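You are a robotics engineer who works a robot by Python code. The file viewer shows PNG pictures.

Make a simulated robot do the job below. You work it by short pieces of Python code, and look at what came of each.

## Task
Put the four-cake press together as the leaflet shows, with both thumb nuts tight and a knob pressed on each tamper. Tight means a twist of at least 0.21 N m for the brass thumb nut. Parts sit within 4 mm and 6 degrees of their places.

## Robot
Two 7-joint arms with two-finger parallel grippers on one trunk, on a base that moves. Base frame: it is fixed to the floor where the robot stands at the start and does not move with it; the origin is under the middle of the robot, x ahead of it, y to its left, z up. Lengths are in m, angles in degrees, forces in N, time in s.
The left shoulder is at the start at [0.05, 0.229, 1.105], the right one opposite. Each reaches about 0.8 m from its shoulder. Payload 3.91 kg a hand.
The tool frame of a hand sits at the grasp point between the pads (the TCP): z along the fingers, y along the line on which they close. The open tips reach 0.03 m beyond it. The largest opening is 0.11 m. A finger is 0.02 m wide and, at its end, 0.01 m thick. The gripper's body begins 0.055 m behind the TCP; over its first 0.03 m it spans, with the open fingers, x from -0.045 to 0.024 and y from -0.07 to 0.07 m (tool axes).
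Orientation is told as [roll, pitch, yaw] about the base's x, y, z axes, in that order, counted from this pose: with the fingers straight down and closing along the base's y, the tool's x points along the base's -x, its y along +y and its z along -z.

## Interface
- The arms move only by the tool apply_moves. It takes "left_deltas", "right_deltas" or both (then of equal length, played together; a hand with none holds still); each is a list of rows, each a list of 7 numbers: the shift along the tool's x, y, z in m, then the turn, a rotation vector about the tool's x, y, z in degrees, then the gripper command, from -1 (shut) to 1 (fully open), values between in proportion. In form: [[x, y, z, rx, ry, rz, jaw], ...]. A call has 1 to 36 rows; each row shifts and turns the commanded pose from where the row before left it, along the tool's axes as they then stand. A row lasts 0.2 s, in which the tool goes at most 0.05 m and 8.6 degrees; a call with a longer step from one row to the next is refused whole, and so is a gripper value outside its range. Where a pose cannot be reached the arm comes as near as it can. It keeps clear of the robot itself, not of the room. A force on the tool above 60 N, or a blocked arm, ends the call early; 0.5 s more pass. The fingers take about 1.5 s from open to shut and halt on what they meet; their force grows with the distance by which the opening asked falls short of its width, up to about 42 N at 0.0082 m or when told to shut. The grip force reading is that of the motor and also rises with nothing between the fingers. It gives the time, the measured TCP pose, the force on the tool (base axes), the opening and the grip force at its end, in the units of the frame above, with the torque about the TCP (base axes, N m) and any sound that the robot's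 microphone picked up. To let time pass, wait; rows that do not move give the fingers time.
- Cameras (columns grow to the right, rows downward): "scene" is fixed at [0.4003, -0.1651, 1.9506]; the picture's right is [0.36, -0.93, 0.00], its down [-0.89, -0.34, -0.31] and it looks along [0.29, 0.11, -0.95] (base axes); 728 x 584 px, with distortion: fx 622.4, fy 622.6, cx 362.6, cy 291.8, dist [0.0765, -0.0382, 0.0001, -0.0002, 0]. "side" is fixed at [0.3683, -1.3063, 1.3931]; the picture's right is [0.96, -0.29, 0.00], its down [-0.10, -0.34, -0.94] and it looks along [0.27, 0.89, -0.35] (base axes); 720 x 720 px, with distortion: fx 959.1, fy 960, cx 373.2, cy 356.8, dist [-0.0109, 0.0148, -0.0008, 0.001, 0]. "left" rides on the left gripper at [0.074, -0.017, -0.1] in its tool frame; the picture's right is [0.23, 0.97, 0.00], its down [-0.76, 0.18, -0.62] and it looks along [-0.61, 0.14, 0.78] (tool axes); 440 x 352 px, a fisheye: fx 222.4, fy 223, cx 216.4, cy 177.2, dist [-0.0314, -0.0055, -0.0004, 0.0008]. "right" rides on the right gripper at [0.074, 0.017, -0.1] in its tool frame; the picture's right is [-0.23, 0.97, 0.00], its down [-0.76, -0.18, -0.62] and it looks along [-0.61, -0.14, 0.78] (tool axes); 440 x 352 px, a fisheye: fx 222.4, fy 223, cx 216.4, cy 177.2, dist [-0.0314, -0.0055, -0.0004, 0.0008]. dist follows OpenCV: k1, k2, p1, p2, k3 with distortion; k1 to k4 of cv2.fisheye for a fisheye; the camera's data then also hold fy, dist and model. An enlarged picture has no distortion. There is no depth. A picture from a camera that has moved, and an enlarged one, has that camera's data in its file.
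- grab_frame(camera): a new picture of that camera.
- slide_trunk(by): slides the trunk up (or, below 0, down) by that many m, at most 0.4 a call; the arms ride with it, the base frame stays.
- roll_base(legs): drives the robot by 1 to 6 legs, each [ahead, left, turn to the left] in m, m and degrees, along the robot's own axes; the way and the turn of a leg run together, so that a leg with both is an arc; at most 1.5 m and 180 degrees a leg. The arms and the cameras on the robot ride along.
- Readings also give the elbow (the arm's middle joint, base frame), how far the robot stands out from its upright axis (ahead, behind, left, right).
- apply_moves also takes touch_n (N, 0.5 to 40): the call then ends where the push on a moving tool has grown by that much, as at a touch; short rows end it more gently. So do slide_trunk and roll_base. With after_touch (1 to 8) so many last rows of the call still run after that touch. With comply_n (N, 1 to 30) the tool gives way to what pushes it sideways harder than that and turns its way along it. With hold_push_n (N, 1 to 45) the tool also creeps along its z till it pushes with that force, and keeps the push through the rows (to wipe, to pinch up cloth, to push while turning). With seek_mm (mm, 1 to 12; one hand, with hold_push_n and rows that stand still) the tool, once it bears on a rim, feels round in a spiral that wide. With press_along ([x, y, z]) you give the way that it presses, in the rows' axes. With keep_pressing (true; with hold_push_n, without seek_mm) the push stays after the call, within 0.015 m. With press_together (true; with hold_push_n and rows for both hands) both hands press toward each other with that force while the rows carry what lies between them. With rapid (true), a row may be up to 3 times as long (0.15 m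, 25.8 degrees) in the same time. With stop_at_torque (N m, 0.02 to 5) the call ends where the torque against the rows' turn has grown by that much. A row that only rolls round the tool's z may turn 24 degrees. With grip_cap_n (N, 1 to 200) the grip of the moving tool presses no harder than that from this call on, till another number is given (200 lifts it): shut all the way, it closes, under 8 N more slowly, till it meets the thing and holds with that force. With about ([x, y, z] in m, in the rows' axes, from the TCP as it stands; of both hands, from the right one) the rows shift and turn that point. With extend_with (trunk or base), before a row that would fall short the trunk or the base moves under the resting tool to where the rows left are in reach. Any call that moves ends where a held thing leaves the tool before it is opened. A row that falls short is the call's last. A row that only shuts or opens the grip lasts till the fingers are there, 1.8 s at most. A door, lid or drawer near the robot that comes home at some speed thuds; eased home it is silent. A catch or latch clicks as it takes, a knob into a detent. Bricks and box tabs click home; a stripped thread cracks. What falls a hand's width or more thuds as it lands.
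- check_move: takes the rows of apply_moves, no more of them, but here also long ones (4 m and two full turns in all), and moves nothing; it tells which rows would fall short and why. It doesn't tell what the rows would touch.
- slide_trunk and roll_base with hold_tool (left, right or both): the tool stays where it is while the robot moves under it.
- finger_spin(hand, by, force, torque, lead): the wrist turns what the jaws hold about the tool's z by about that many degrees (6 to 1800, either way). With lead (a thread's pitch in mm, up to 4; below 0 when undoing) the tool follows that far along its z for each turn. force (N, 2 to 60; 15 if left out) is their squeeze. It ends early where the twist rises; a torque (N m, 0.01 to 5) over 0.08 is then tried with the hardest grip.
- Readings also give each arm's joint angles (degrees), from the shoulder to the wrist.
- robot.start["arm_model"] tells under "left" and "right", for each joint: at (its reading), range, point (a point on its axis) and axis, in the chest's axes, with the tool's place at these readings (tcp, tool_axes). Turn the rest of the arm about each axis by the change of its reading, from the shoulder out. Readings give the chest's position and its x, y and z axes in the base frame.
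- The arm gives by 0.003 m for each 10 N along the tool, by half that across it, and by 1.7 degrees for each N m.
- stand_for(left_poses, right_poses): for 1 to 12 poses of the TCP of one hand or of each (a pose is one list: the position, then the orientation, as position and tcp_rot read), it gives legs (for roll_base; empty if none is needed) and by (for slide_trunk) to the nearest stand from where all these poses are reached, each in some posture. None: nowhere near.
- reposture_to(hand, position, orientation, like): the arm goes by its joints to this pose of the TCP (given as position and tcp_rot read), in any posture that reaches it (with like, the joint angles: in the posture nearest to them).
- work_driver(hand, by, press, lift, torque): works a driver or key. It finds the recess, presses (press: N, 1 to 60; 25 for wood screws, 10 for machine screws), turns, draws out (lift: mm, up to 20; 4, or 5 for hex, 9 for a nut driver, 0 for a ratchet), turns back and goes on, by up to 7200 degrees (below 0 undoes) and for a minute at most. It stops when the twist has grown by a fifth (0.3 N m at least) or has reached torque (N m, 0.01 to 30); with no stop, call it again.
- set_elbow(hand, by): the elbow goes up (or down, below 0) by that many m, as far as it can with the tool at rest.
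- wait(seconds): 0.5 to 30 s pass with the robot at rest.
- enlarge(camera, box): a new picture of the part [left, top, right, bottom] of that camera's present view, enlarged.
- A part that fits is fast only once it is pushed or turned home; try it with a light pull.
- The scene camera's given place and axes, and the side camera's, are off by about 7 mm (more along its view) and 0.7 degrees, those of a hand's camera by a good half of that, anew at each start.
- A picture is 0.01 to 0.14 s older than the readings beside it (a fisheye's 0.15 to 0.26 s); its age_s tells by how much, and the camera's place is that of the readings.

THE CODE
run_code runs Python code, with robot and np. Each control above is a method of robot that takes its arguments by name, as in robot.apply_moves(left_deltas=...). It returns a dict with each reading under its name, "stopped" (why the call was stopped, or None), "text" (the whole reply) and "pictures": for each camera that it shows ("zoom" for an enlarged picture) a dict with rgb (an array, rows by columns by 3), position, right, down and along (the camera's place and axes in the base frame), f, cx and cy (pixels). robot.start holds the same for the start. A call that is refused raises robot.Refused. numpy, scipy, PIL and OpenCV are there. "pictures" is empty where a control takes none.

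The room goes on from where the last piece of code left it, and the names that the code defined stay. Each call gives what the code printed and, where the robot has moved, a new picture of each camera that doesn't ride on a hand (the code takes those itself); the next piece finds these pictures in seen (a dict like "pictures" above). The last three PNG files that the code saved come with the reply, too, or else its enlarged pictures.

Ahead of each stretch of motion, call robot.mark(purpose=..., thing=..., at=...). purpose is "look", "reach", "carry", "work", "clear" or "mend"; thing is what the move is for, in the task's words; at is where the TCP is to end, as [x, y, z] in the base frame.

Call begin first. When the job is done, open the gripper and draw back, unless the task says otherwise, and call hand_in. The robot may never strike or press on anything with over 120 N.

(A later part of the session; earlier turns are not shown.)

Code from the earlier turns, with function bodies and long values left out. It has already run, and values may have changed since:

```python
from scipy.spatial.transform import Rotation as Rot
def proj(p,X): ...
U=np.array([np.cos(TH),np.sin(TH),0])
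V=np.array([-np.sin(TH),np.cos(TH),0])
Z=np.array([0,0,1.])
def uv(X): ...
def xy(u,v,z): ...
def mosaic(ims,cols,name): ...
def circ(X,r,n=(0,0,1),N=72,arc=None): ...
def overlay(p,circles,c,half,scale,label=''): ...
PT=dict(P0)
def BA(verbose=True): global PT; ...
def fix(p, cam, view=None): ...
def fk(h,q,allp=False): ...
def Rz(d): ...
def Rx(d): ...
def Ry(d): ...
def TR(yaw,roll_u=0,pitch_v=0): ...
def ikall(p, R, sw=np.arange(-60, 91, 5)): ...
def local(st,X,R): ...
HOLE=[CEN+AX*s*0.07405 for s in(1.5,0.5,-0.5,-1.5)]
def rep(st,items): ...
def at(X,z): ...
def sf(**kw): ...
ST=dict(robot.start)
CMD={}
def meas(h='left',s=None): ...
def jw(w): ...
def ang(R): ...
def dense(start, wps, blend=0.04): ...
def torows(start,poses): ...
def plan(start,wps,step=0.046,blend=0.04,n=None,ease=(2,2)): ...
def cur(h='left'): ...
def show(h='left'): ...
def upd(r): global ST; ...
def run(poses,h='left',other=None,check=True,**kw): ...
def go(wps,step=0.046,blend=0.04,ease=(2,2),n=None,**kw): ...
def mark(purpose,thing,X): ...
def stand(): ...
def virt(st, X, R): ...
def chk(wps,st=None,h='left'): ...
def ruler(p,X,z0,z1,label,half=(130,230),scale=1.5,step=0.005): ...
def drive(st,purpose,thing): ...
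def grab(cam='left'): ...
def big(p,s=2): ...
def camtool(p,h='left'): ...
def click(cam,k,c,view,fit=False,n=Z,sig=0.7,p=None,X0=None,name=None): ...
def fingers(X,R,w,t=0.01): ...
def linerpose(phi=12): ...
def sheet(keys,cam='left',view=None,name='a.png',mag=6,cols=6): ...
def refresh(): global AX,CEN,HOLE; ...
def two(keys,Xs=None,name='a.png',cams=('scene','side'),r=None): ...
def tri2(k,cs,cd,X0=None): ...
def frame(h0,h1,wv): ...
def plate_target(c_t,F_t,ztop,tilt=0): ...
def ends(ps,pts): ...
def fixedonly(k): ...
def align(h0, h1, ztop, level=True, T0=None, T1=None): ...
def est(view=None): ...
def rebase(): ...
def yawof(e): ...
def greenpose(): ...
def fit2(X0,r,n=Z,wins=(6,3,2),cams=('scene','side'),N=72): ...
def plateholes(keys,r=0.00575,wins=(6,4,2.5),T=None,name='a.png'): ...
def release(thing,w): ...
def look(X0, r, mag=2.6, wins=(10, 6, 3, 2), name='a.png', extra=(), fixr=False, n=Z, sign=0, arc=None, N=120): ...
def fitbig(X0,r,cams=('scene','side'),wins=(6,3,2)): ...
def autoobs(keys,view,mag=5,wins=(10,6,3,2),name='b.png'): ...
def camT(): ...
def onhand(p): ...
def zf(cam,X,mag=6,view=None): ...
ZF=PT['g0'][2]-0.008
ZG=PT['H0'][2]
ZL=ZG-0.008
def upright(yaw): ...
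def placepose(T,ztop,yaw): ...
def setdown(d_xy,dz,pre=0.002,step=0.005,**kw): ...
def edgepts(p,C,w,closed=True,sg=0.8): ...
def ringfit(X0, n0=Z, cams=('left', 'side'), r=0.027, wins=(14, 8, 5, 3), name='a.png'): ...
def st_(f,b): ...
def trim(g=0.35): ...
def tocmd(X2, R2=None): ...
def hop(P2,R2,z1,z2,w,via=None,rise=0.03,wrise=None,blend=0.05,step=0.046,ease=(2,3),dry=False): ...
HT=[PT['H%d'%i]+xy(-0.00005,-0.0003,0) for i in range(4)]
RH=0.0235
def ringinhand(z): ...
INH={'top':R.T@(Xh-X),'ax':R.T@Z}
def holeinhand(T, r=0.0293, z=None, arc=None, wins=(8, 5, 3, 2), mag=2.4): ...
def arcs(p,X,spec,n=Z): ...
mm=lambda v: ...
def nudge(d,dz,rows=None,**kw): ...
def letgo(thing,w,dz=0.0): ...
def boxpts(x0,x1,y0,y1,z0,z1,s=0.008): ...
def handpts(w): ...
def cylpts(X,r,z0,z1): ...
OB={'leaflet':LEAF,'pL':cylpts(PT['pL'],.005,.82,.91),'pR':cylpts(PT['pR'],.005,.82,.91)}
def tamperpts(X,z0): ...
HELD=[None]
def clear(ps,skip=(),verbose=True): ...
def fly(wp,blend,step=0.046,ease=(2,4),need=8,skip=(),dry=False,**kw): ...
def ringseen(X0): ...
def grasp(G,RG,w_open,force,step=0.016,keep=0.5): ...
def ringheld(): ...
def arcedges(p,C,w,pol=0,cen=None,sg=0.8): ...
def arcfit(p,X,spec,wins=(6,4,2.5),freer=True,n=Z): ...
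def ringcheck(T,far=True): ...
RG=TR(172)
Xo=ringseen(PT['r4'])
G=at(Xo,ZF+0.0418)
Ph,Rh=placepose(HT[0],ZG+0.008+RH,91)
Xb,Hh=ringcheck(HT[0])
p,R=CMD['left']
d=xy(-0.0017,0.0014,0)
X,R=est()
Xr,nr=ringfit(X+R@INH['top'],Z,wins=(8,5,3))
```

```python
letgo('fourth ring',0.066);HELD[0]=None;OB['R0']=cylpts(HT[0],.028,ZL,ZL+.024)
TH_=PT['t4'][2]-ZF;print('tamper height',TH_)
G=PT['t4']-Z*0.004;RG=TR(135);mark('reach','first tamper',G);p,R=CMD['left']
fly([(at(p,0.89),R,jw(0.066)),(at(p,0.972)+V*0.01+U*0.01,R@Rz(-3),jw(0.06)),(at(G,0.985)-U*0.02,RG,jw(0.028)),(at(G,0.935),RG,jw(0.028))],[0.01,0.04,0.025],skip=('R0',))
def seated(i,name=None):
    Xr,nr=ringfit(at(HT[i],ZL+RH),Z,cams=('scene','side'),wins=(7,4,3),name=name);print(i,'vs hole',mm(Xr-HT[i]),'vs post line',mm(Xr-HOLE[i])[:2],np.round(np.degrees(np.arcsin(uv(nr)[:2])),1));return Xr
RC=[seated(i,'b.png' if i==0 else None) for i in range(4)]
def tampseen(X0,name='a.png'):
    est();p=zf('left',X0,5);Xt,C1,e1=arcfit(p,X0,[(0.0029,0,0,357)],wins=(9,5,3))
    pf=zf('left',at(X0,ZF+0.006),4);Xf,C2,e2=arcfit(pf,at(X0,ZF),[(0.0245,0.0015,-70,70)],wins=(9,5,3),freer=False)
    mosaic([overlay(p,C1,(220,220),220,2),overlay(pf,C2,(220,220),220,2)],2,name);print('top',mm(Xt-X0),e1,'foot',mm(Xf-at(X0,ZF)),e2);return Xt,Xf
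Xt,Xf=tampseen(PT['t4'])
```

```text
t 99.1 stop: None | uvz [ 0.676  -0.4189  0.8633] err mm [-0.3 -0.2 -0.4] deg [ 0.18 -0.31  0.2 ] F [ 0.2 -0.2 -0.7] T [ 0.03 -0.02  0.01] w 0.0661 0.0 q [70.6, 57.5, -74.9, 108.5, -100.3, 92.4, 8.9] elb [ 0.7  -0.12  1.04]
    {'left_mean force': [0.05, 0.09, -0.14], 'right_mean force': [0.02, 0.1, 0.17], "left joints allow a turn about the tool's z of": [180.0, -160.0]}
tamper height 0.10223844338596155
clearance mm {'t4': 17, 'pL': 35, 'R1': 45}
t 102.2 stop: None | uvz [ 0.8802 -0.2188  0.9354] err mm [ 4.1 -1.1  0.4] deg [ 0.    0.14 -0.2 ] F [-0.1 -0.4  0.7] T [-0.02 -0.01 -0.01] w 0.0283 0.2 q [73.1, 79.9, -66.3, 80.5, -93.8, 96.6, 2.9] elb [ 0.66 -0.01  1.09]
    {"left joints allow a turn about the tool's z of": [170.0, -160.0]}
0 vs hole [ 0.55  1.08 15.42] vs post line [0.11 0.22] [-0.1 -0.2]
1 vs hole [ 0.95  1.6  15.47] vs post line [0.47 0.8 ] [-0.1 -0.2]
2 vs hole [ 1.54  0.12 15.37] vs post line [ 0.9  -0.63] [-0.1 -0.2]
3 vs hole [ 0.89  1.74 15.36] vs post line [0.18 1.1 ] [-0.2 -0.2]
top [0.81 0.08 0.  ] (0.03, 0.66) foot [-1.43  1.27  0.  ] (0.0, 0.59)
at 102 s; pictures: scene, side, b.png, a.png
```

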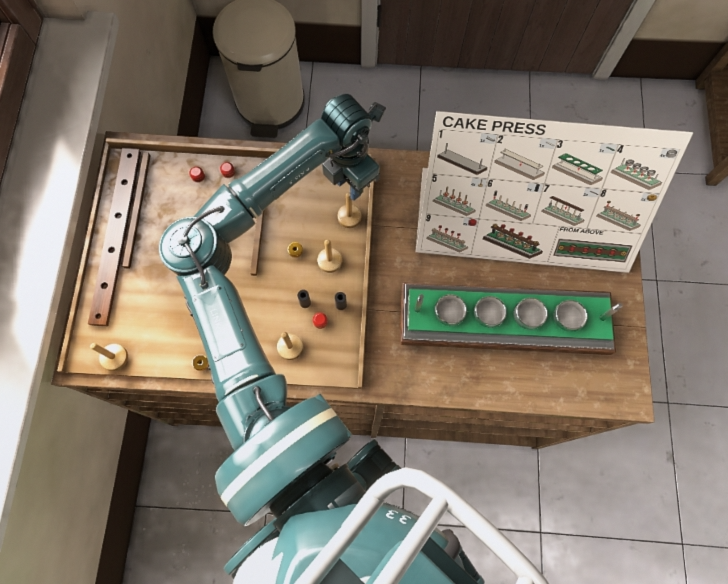

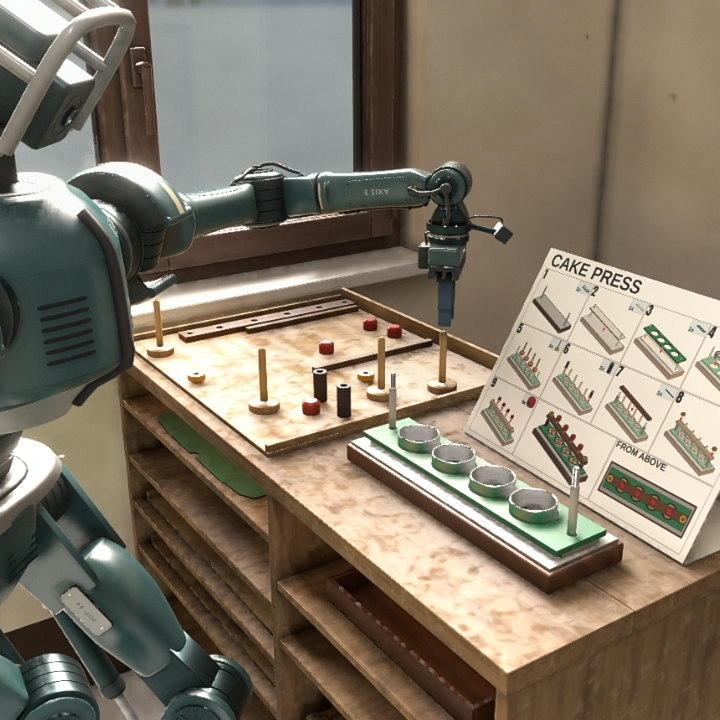

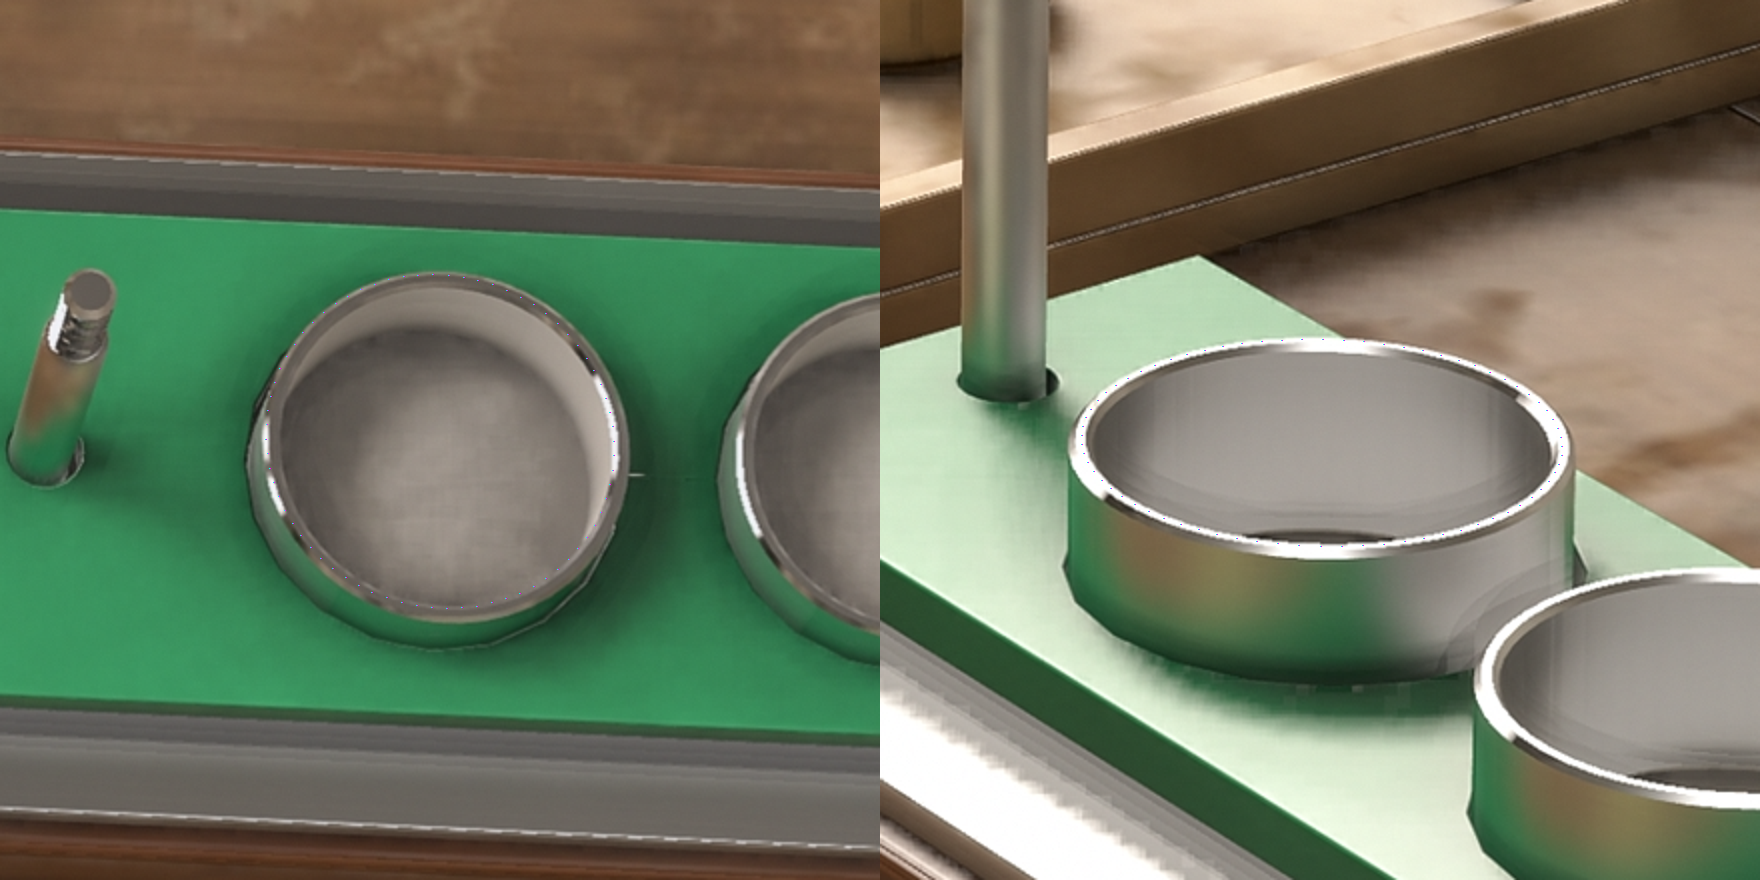

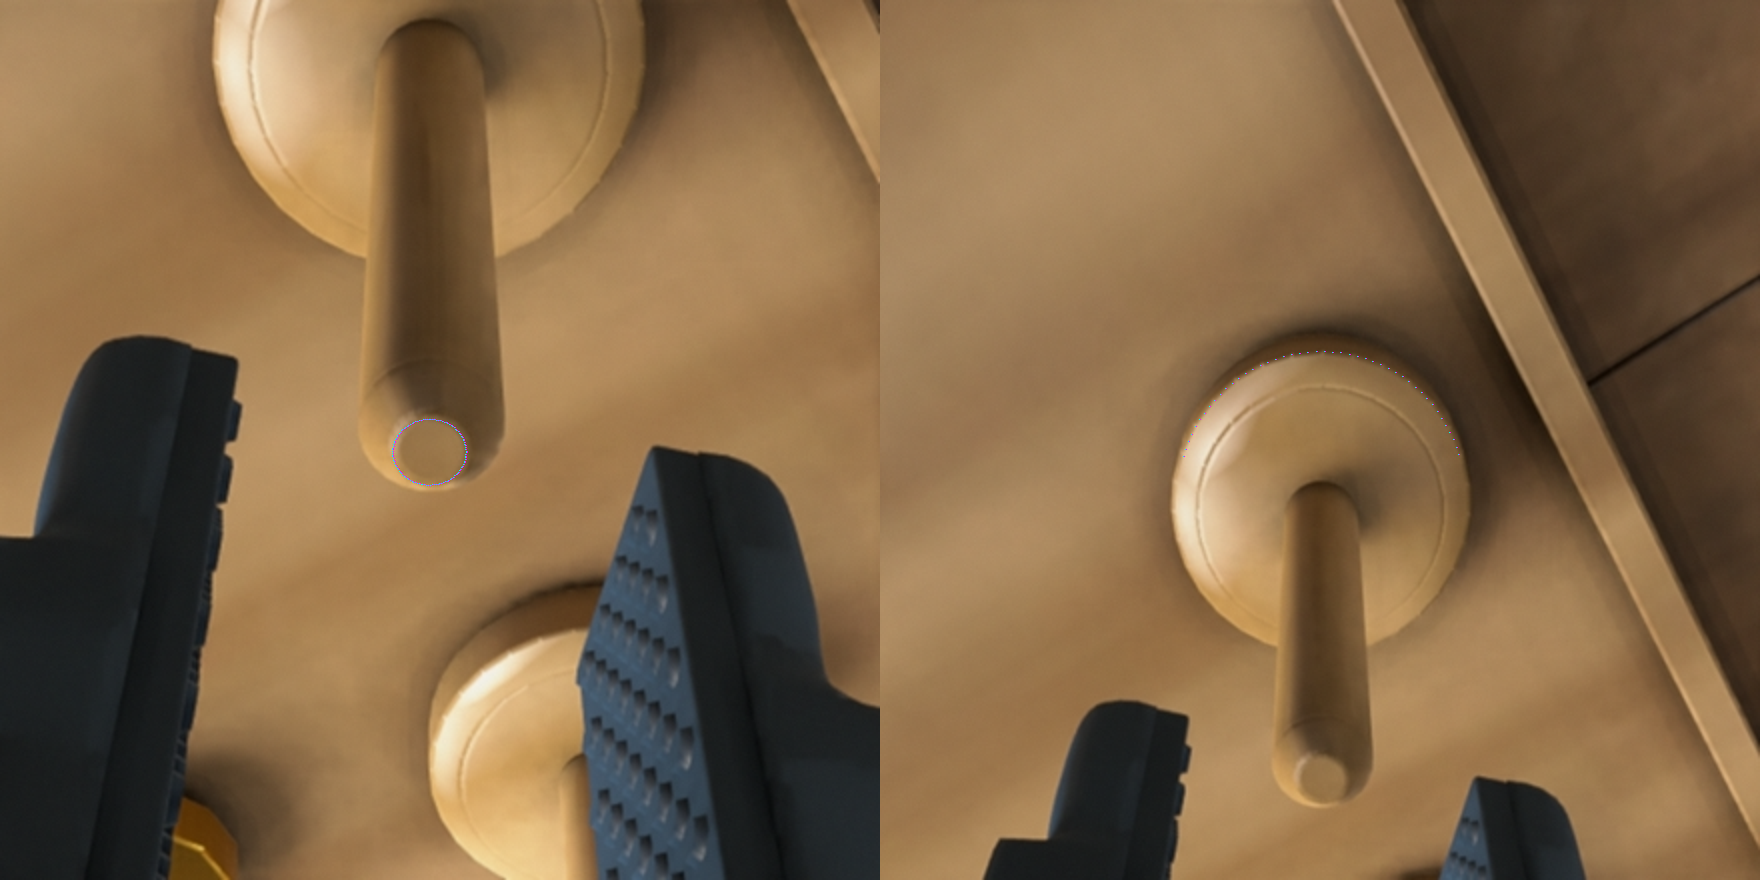

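```python
FH=0.0105
def footfit(X0,zfoot,name='a.png',spec=None,wins=(8,5,3)):
    pf=zf('left',at(X0,zfoot+FH),4);Xf,C,e=arcfit(pf,at(X0,zfoot),spec or [(0.0245,FH,-110,110)],wins=wins)
    if name: overlay(pf,C,(220,220),220,2).save(name)
    print('foot',mm(Xf-at(X0,zfoot)),e);return Xf
Xf=footfit(PT['t4'],ZF,None)
def descend(G,RG,w,step=0.016,keep=0.5):
    X,R=est();p,Rc=CMD['left'];P=G+keep*(p-X);Rn=Rot.from_rotvec(keep*Rot.from_matrix(Rc@R.T).as_rotvec()).as_matrix()@RG
    run(plan(cur(),[(P,Rn,jw(w))],step=step,ease=(1,2)))
def shut(Xc,force,w):
    X,R=est();p,Rc=CMD['left'];y=R[:,1];d=y*((Xc-X)@y)*0.8
    run([(p+d,Rc,jw(w)),(p+d,Rc,-1)],grip_cap_n=force)
G=at((Xt+Xf)/2,PT['t4'][2]-0.004);descend(G,RG,0.026)
Xf=footfit(G,ZF);print(est()[1].T@(Xf-est()[0]))
shut(Xf,30,0.019)
def tampheld():
    X,R=est();Xf=footfit(at(X,ZF),ZF,'b.png');INH.clear();INH.update(top=R.T@(at(Xf,ZF+TH_)-X),ax=R.T@Z);print(INH);HELD[0]=(tamperpts(Xf,ZF)-X)@R
    top=X+R@INH['top'];p=zf('left',top,5);overlay(p,[circ(top,0.0029),circ(top-Z*0.005,0.006)],(220,220),220,2).save('c.png')
tampheld();OB.pop('t4');
```

```text
foot [0.35 0.31 0.  ] (-0.04, 0.31)
t 103.5 stop: None | uvz [ 0.8774 -0.2175  0.8881] err mm [ 2.4 -0.6  1.5] deg [-0.03  0.27 -0.27] F [ 0.4 -0.7 -0.6] T [-0.01 -0.01  0.  ] w 0.0265 0.2 q [67.5, 80.4, -68.6, 81.3, -93.3, 88.7, 3.3] elb [ 0.66 -0.01  1.08]
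    {"left joints allow a turn about the tool's z of": [170.0, -160.0]}
foot [ 0.05 -0.42  0.  ] (-0.27, 0.47)
[0.0002 0.0002 0.0992]
t 104.7 stop: None | uvz [ 0.8773 -0.2173  0.888 ] err mm [ 2.4 -0.2  1.4] deg [-0.03  0.13 -0.27] F [-0.5  0.1 -0.2] T [-0.01 -0.02  0.  ] w 0.011 26.2 q [67.4, 80.5, -68.6, 81.5, -93.4, 88.5, 3.4] elb [ 0.67 -0.    1.09]
    {"left joints allow a turn about the tool's z of": [170.0, -160.0]}
foot [-0.64  1.21  0.  ] (0.18, 0.52)
{'top': array([-0.0013, -0.0004, -0.0033]), 'ax': array([ 0.0003,  0.0011, -1.    ])}
at 105 s; pictures: scene, side, a.png, b.png, c.png
```

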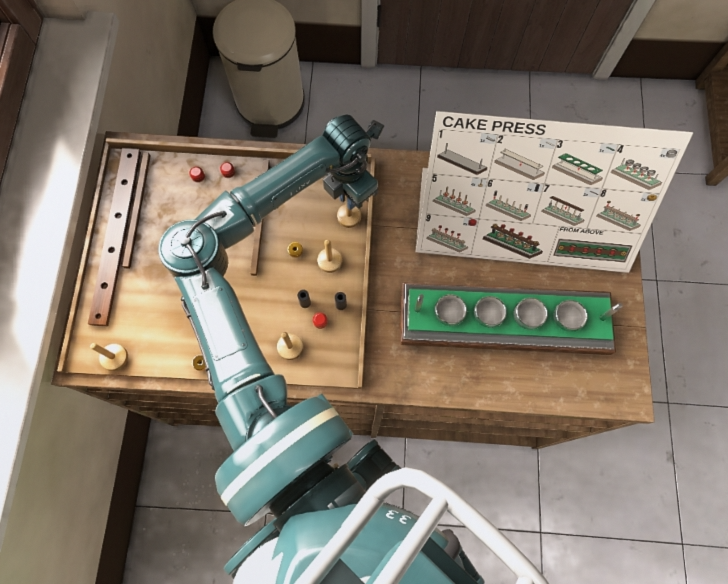

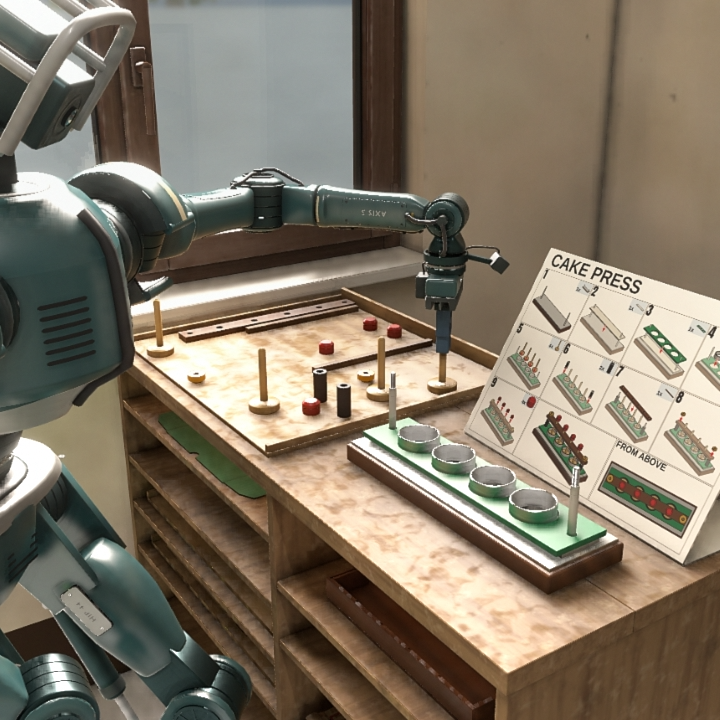

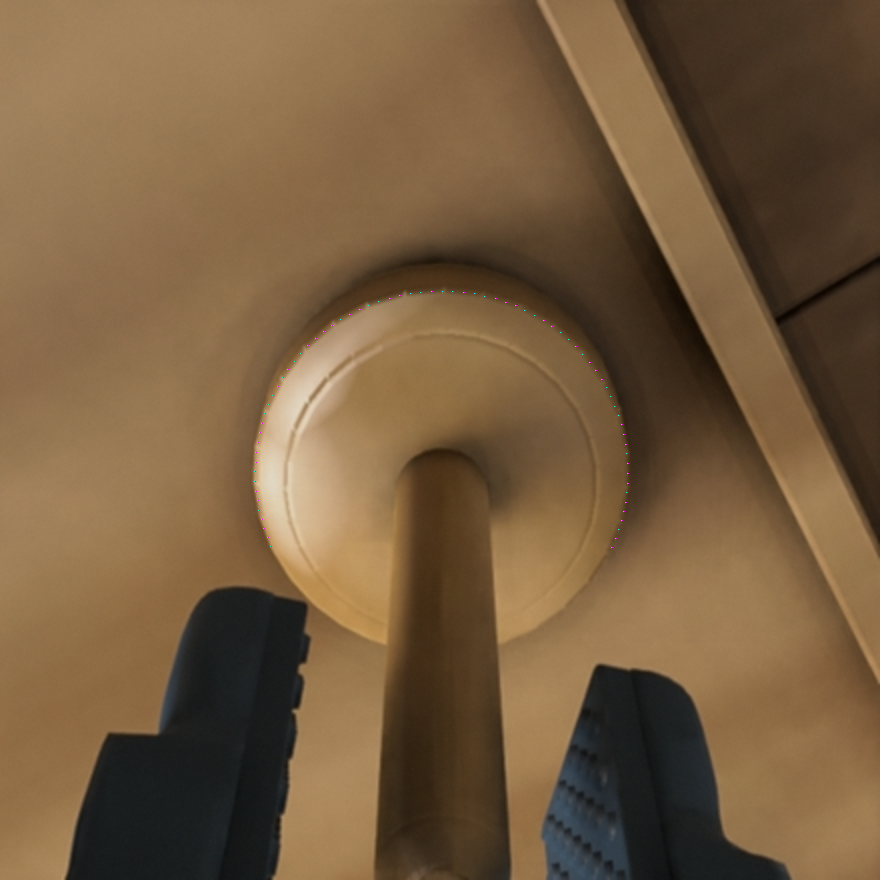

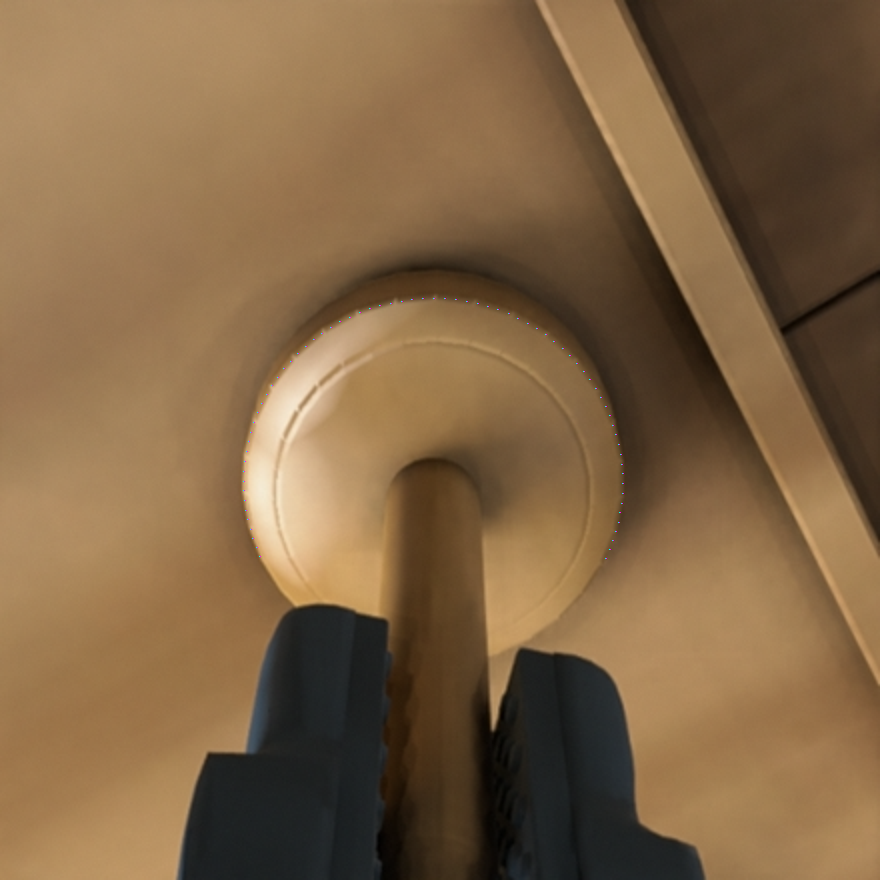

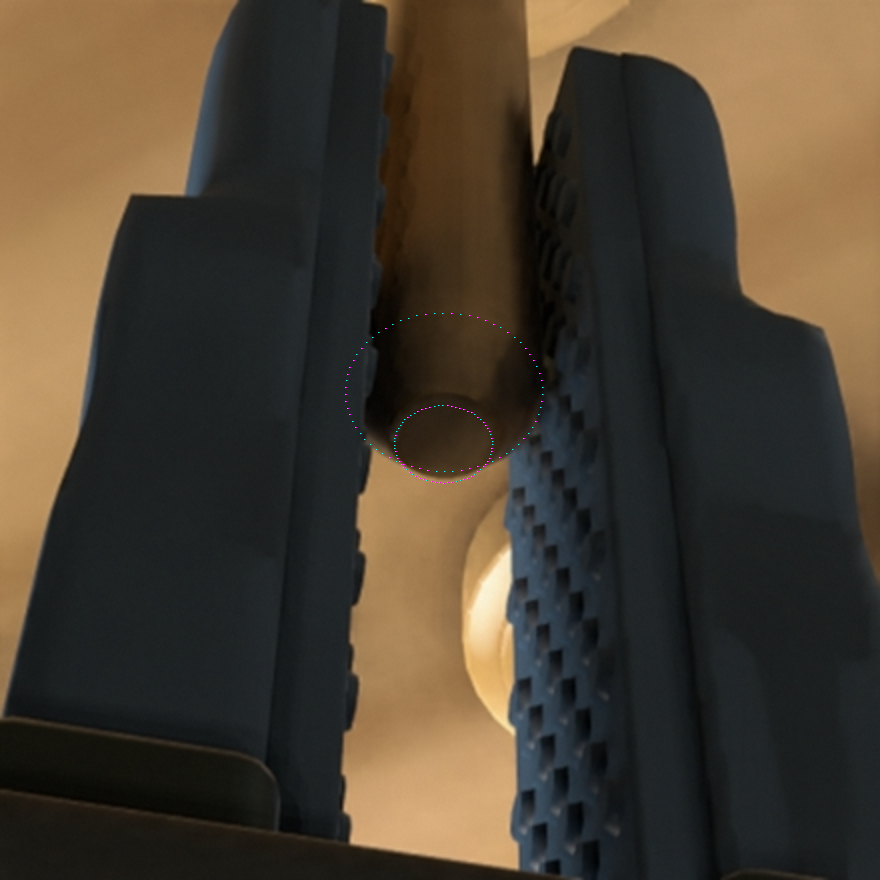

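```python
ZR=ZL+0.024
Ph,Rh=placepose(RC[3],ZR+0.007+TH_,91);mark('carry','first tamper',Ph-[0,0,0.031]);p,R=CMD['left']
fly([(at(p,0.975)-U*0.005,R,-1),(xy(0.76,-0.34,0.98),TR(115),-1),(at(Ph,0.985),Rh,-1),(Ph,Rh,-1)],[0.04,0.1,0.018],need=5)
def tampcheck(T,name='a.png'):
    X,R=est();bot=X+R@INH['top']-Z*TH_;p=zf('left',at(T,ZR+0.005),4)
    Xb,C1,e1=arcfit(p,bot,[(0.0245,FH,-110,110)],wins=(6,4,2.5))
    Hh,C2,e2=arcfit(p,at(T,ZR),[(0.028,-0.0006,-100,-55),(0.028,-0.0006,55,100),(0.026,-0.0006,-40,40)],wins=(5,3,2),freer=False)
    ps=zf('side',bot);Xs,C3,e3=arcfit(ps,bot,[(0.0245,FH,-100,-60),(0.0245,FH,60,100),(0.0245,0.001,-50,50)],freer=False)
    mosaic([overlay(p,C1+C2,(220,220),220,2),overlay(ps,C3+[circ(at(T,ZR-0.0005),0.027)],proj(ps,bot)[0],220,2)],2,name)
    print('model',mm(bot-T),'foot',mm(Xb-T),e1,'ring',mm(Hh-T),e2,'side',mm(Xs-T),e3,'=> foot-ring',mm(Xb-Hh));return Xb,Hh,Xs
Xb,Hh,Xs=tampcheck(RC[3])
```

```text
clearance mm {'R3': 7, 'R2': 21, 'pR': 33, 'R0': 41, 'R1': 41, 'pL': 47}
t 108.6 stop: None | uvz [ 0.6803 -0.6428  0.9452] err mm [ 0.1 -1.  -3. ] deg [0.12 0.04 0.3 ] F [-0.8 -0.1 -0.2] T [-0.02  0.01  0.  ] w 0.011 26.5 q [88.0, 14.2, -78.3, 52.6, -98.3, 97.7, -2.9] elb [ 0.64 -0.35  1.1 ]
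    {"left joints allow a turn about the tool's z of": [160.0, -170.0]}
model [ 0.45 -0.91  5.57] foot [ 0.47 -0.8   5.57] (0.09, 0.26) ring [-0.56 -1.27  0.79] (0.0, 0.47) side [ 1.01 -1.55  5.57] (0.0, 1.71) => foot-ring [1.03 0.47 4.78]
at 109 s; pictures: scene, side, a.png
```

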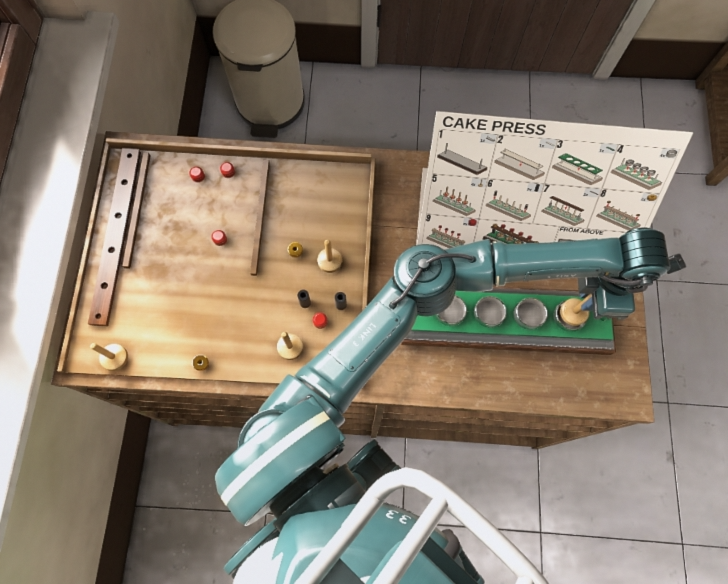

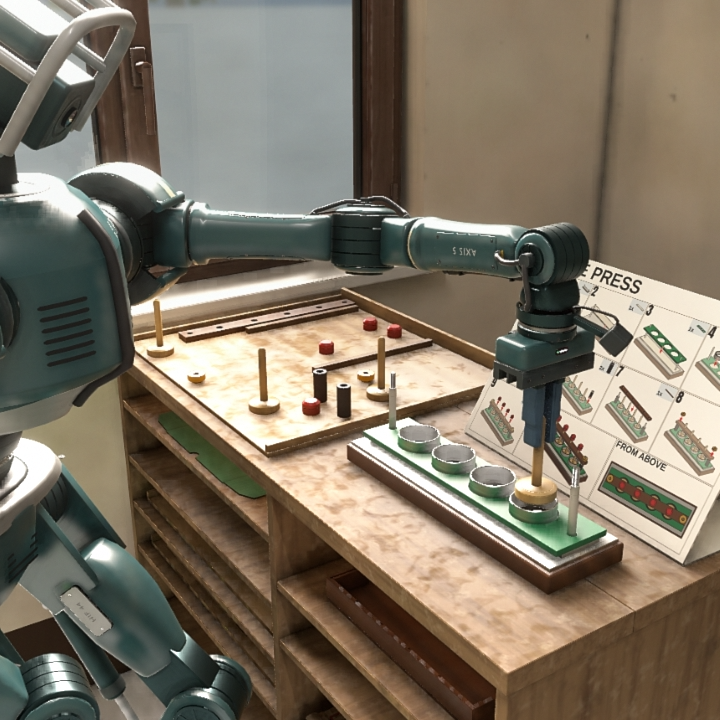

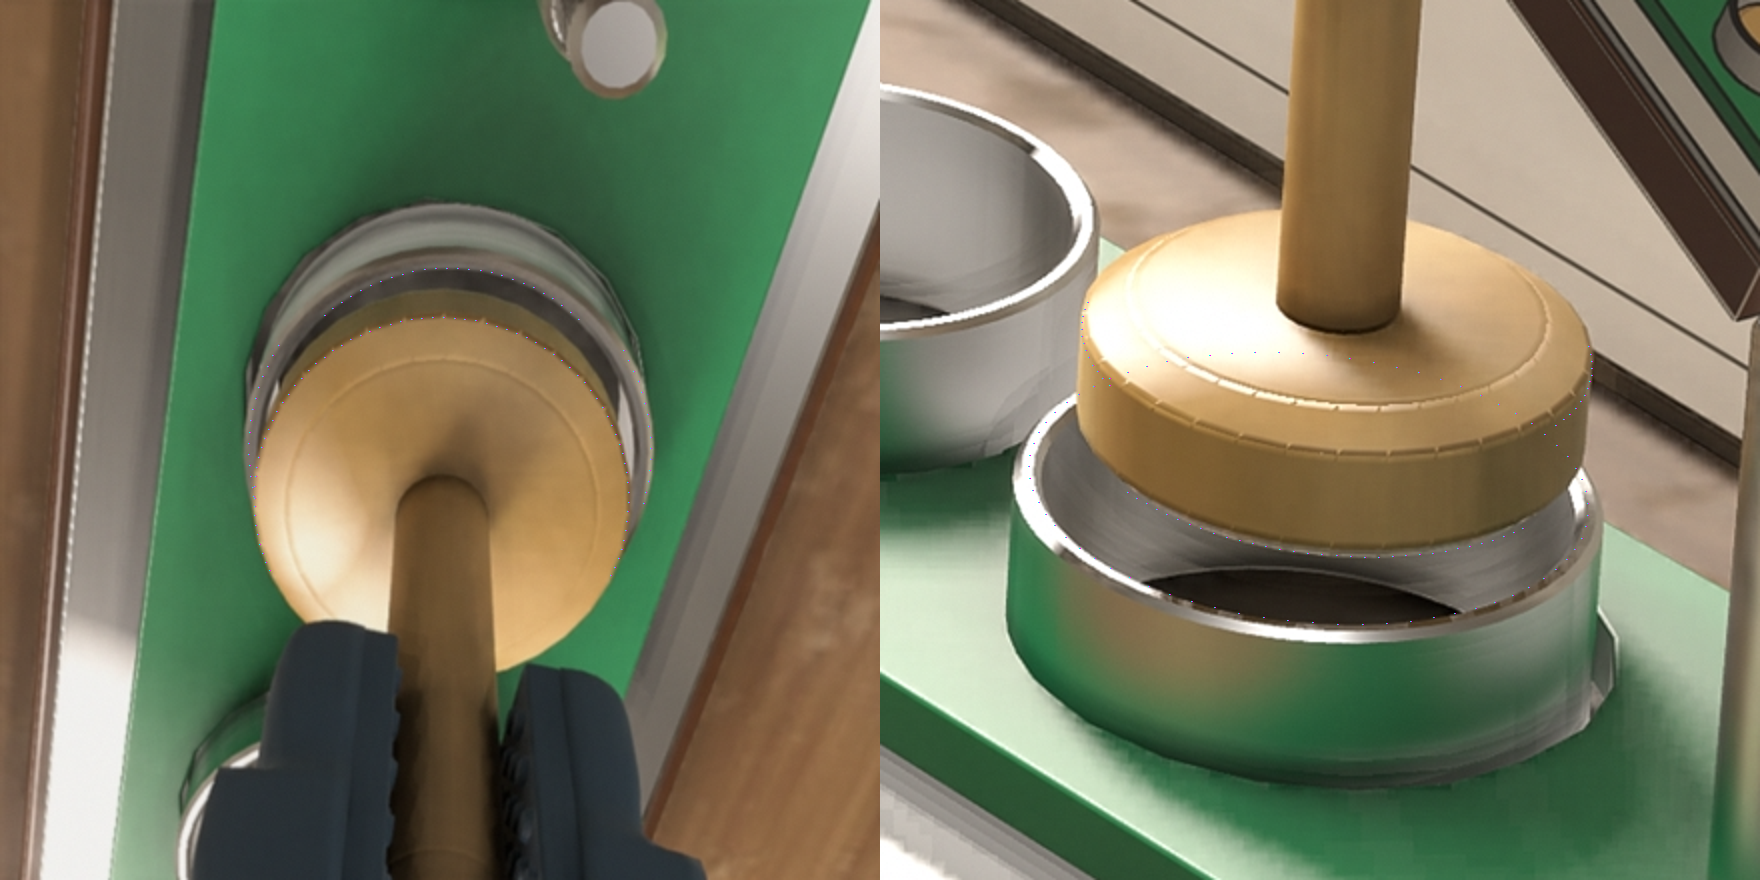

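```python
nudge(xy(-0.0012,0.0003,0),-0.011,rows=[(1,0.1),(1,0.35),(1,0.65),(1,1)])
Xb,Hh,Xs=tampcheck(RC[3])
```

```text
t 109.7 stop: None | uvz [ 0.6795 -0.6422  0.9355] err mm [ 0.6 -0.8 -1.7] deg [0.12 0.04 0.2 ] F [ 0.9 -0.2 -0.1] T [ 0.   -0.02  0.01] w 0.011 26.3 q [87.1, 14.7, -78.6, 53.8, -98.6, 96.9, -2.3] elb [ 0.64 -0.34  1.09]
    {"left joints allow a turn about the tool's z of": [170.0, -170.0]}
model [-0.39 -0.16 -4.26] foot [-0.28 -0.09 -4.26] (0.12, 0.31) ring [ 0.42 -1.19  0.79] (0.0, 0.27) side [ 0.07  0.24 -4.26] (0.0, 1.01) => foot-ring [-0.7   1.09 -5.05]
at 110 s; pictures: scene, side, a.png
```

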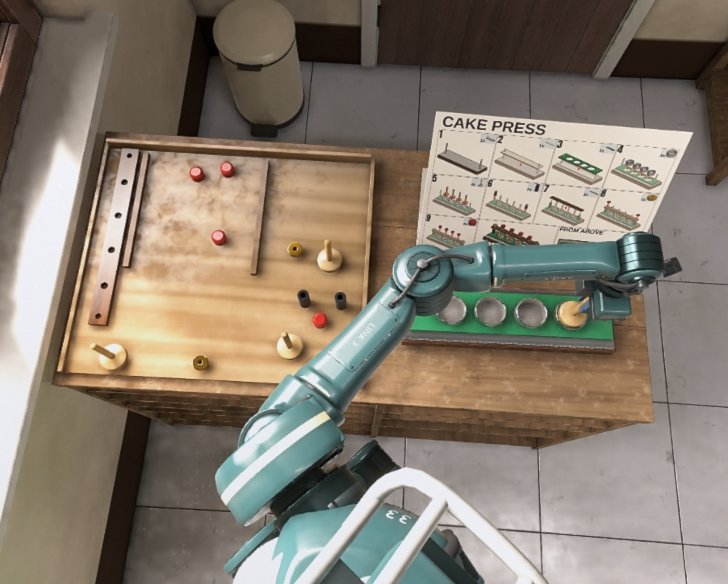

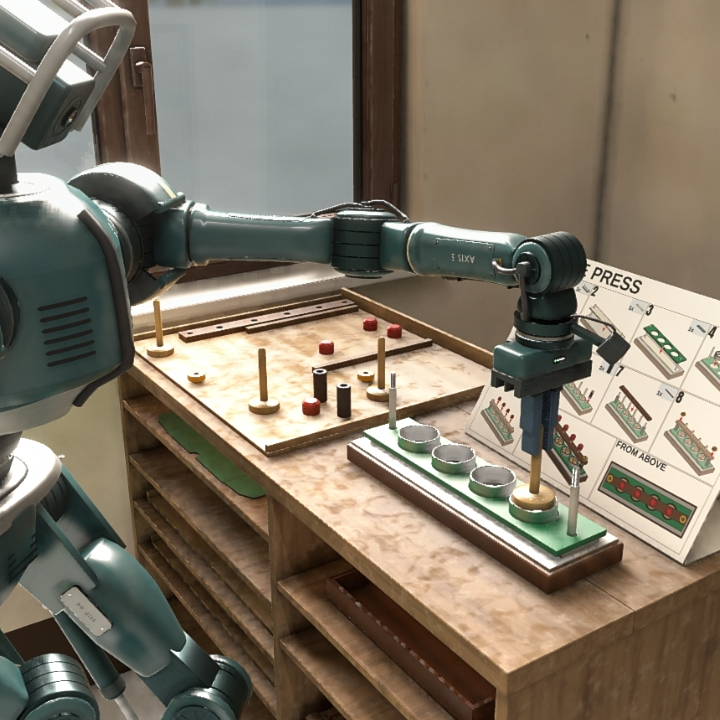

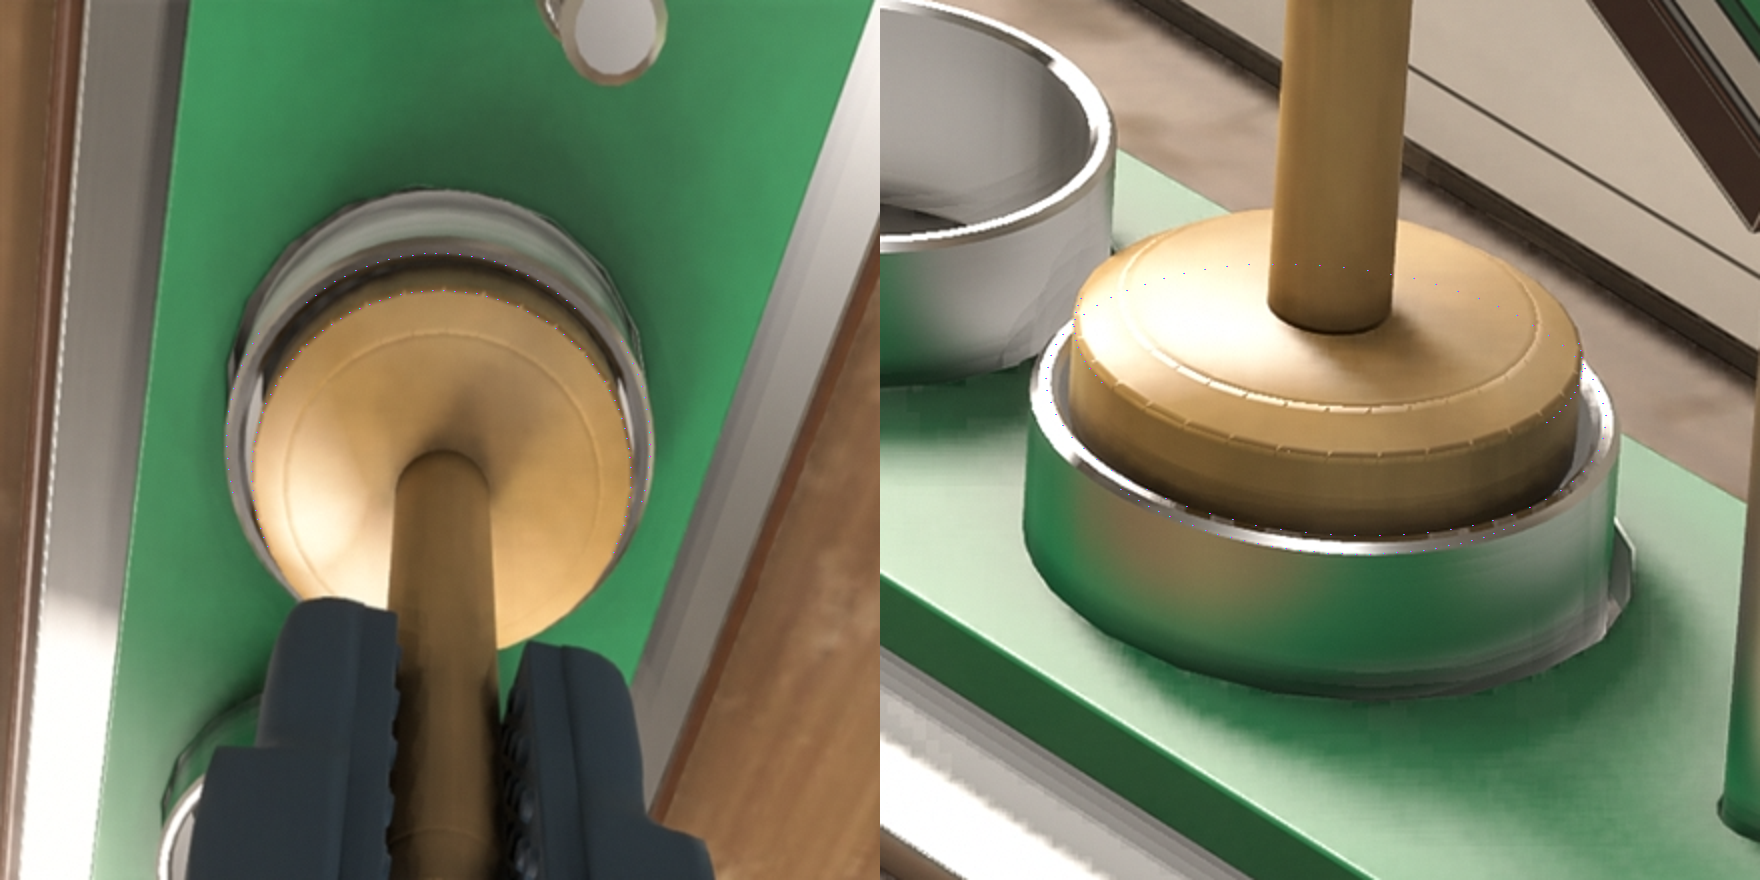

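```python
def seat_tamper(i,Xb):
    d=at(HOLE[i]-Xb,0);d*=min(1,0.001/np.linalg.norm(d));nudge(d,-(Xb[2]-ZL)-0.0004,rows=[(0.5,0.25),(1,0.55),(1,0.85),(1,1)])
seat_tamper(3,Xb)
if abs(ST['left_wrist_force'][2])<4:
    letgo('first tamper',0.028);HELD[0]=None;OB['T3']=tamperpts(HOLE[3],ZL)
    G=PT['t3']-Z*0.004;RG=TR(120);mark('reach','second tamper',G);p,R=CMD['left'];j=jw(0.028)
    fly([(p+Z*0.04,R,j),(at(p,0.975)+V*0.02,R,j),(at(G,0.975)-V*0.02,RG,j),(at(G,0.935),RG,j)],[0.005,0.015,0.025],skip=('T3',))
    Xf=footfit(PT['t3'],ZF)
```

```text
t 110.8 stop: None | uvz [ 0.6786 -0.6413  0.9178] err mm [-0.4  1.1 -0.1] deg [0.02 0.04 0.2 ] F [ 0.8 -0.1  1.5] T [ 0.04 -0.01  0.02] w 0.011 26.4 q [85.3, 14.8, -79.2, 53.8, -99.3, 94.9, -2.4] elb [ 0.64 -0.34  1.08]
    {"left joints allow a turn about the tool's z of": [170.0, -170.0]}
t 111.3 stop: None | uvz [ 0.6797 -0.6409  0.9167] err mm [ 0.7  1.5 -1.2] deg [0.12 0.04 0.2 ] F [ 0.2 -0.5  0.6] T [-0.02  0.02  0.01] w 0.028 0.0 q [85.2, 14.9, -79.3, 53.9, -99.3, 94.9, -2.4] elb [ 0.64 -0.34  1.08]
    {'left_mean force': [0.01, -0.1, 0.87], 'right_mean force': [-0.1, 0.23, 0.23], "left joints allow a turn about the tool's z of": [170.0, -170.0]}
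clearance mm {'t3': 17, 'pR': 47, 'pL': 48}
t 114.7 stop: None | uvz [ 0.7788 -0.1845  0.934 ] err mm [ 0.5  0.3 -1. ] deg [-0.09 -0.05 -0.3 ] F [-0.4  0.   0. ] T [ 0.02 -0.03  0.02] w 0.028 0.0 q [75.3, 97.7, -72.5, 108.9, -87.3, 92.2, -0.4] elb [0.61 0.06 1.11]
    {"left joints allow a turn about the tool's z of": [170.0, -170.0]}
foot [0.92 1.14 0.  ] (-0.29, 0.27)
at 115 s; pictures: scene, side, a.png
```

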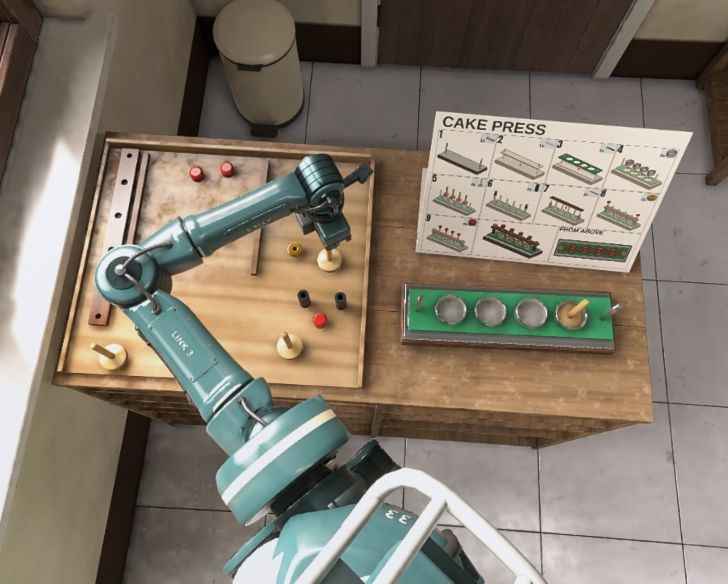

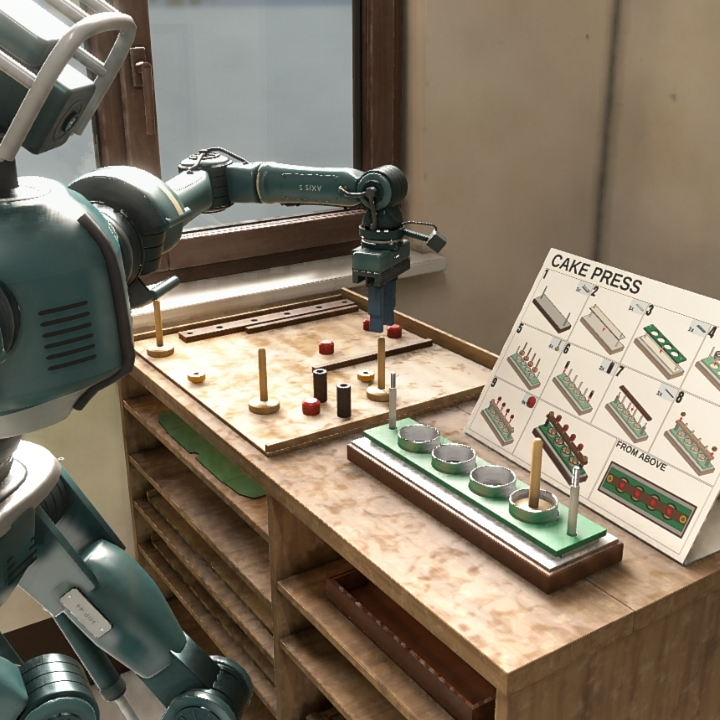

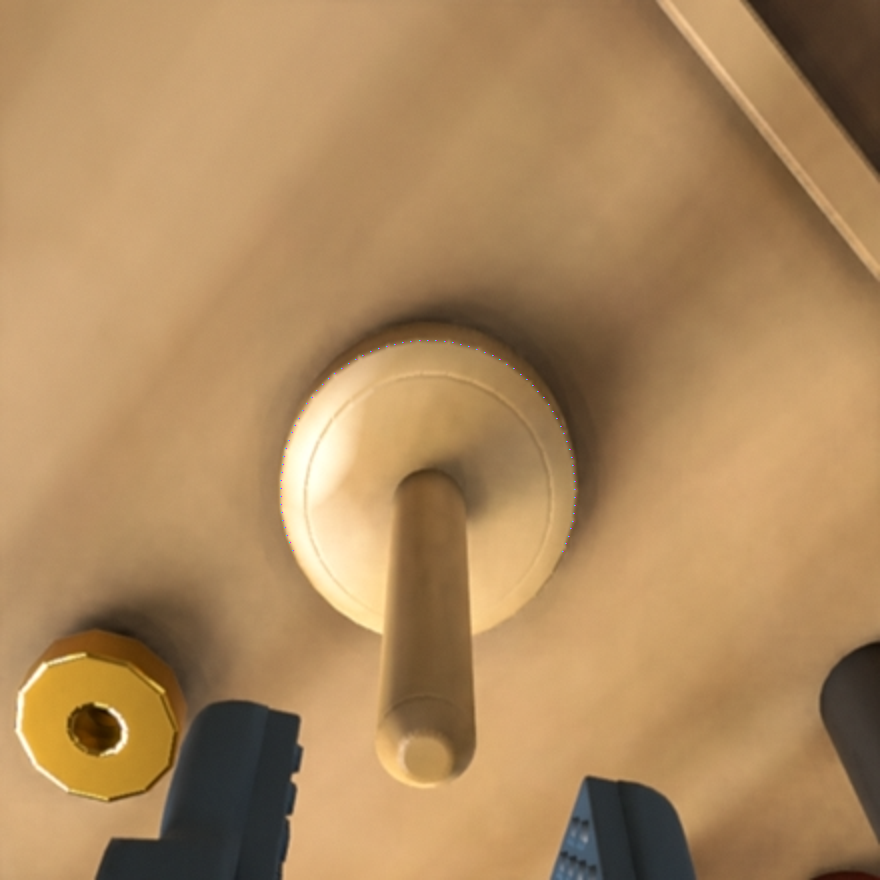

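```python
def picktamper(k,Xf,RG):
    G=at((Xf+PT[k])/2,PT[k][2]-0.004);descend(G,RG,0.026)
    Xf=footfit(G,ZF,None);shut(Xf,30,0.019);tampheld();OB.pop(k)
    assert 0.009<ST['left_grip_width']<0.013 and abs(INH['top'][1])<0.0015
picktamper('t3',Xf,RG)
Ph,Rh=placepose(RC[2]-xy(0.0002,0.0005,0),ZR+0.007+TH_,91);mark('carry','second tamper',Ph-[0,0,0.031]);p,R=CMD['left']
fly([(at(p,0.975)-V*0.005,R,-1),(xy(0.745,-0.36,0.98),TR(105),-1),(at(Ph,0.985),Rh,-1),(Ph,Rh,-1)],[0.04,0.09,0.018],need=5)
Xb,Hh,Xs=tampcheck(RC[2])
```

```text
t 116.1 stop: None | uvz [ 0.7791 -0.1841  0.8859] err mm [ 0.7  0.  -0.6] deg [ 0.2  -0.15 -0.03] F [-0.5  0.4 -0.4] T [-0.03 -0.05 -0.02] w 0.0265 0.1 q [70.6, 97.4, -77.2, 108.6, -89.8, 83.2, -0.2] elb [0.61 0.06 1.11]
    {"left joints allow a turn about the tool's z of": [170.0, -170.0]}
foot [-0.09 -0.63  0.  ] (-0.2, 0.27)
t 117.3 stop: None | uvz [ 0.7785 -0.1856  0.8853] err mm [ 1.  -1.  -1.2] deg [ 0.2  -0.15 -0.03] F [-0.1  0.3  0.2] T [-0.01 -0.05  0.02] w 0.0113 26.3 q [70.5, 97.5, -77.2, 109.0, -89.8, 83.1, 0.2] elb [0.61 0.06 1.11]
    {"left joints allow a turn about the tool's z of": [170.0, -170.0]}
foot [-0.27  1.92  0.  ] (0.08, 0.3)
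{'top': array([-0.0018, -0.0007, -0.0044]), 'ax': array([-0.0019, -0.0021, -1.    ])}
clearance mm {'R2': 7, 'R3': 22, 'R1': 23, 'T3': 30, 'n2': 32, 'pL': 34, 'R0': 41}
t 120.7 stop: None | uvz [ 0.6781 -0.5704  0.9474] err mm [-1.5  0.1  0.3] deg [0.19 0.12 0.1 ] F [-0.5 -0.9  0.1] T [-0.01  0.    0.02] w 0.0113 26.4 q [86.4, 29.6, -77.3, 76.6, -95.5, 100.2, 5.4] elb [ 0.68 -0.27  1.09]
    {"left joints allow a turn about the tool's z of": [170.0, -170.0]}
model [-1.67 -0.77  7.8 ] foot [-2.03 -0.36  7.8 ] (0.12, 0.23) ring [-0.56 -1.53  0.71] (0.0, 0.52) side [-0.86 -0.12  7.8 ] (-0.0, 0.79) => foot-ring [-1.46  1.17  7.09]
at 121 s; pictures: scene, side, b.png, c.png, a.png
```

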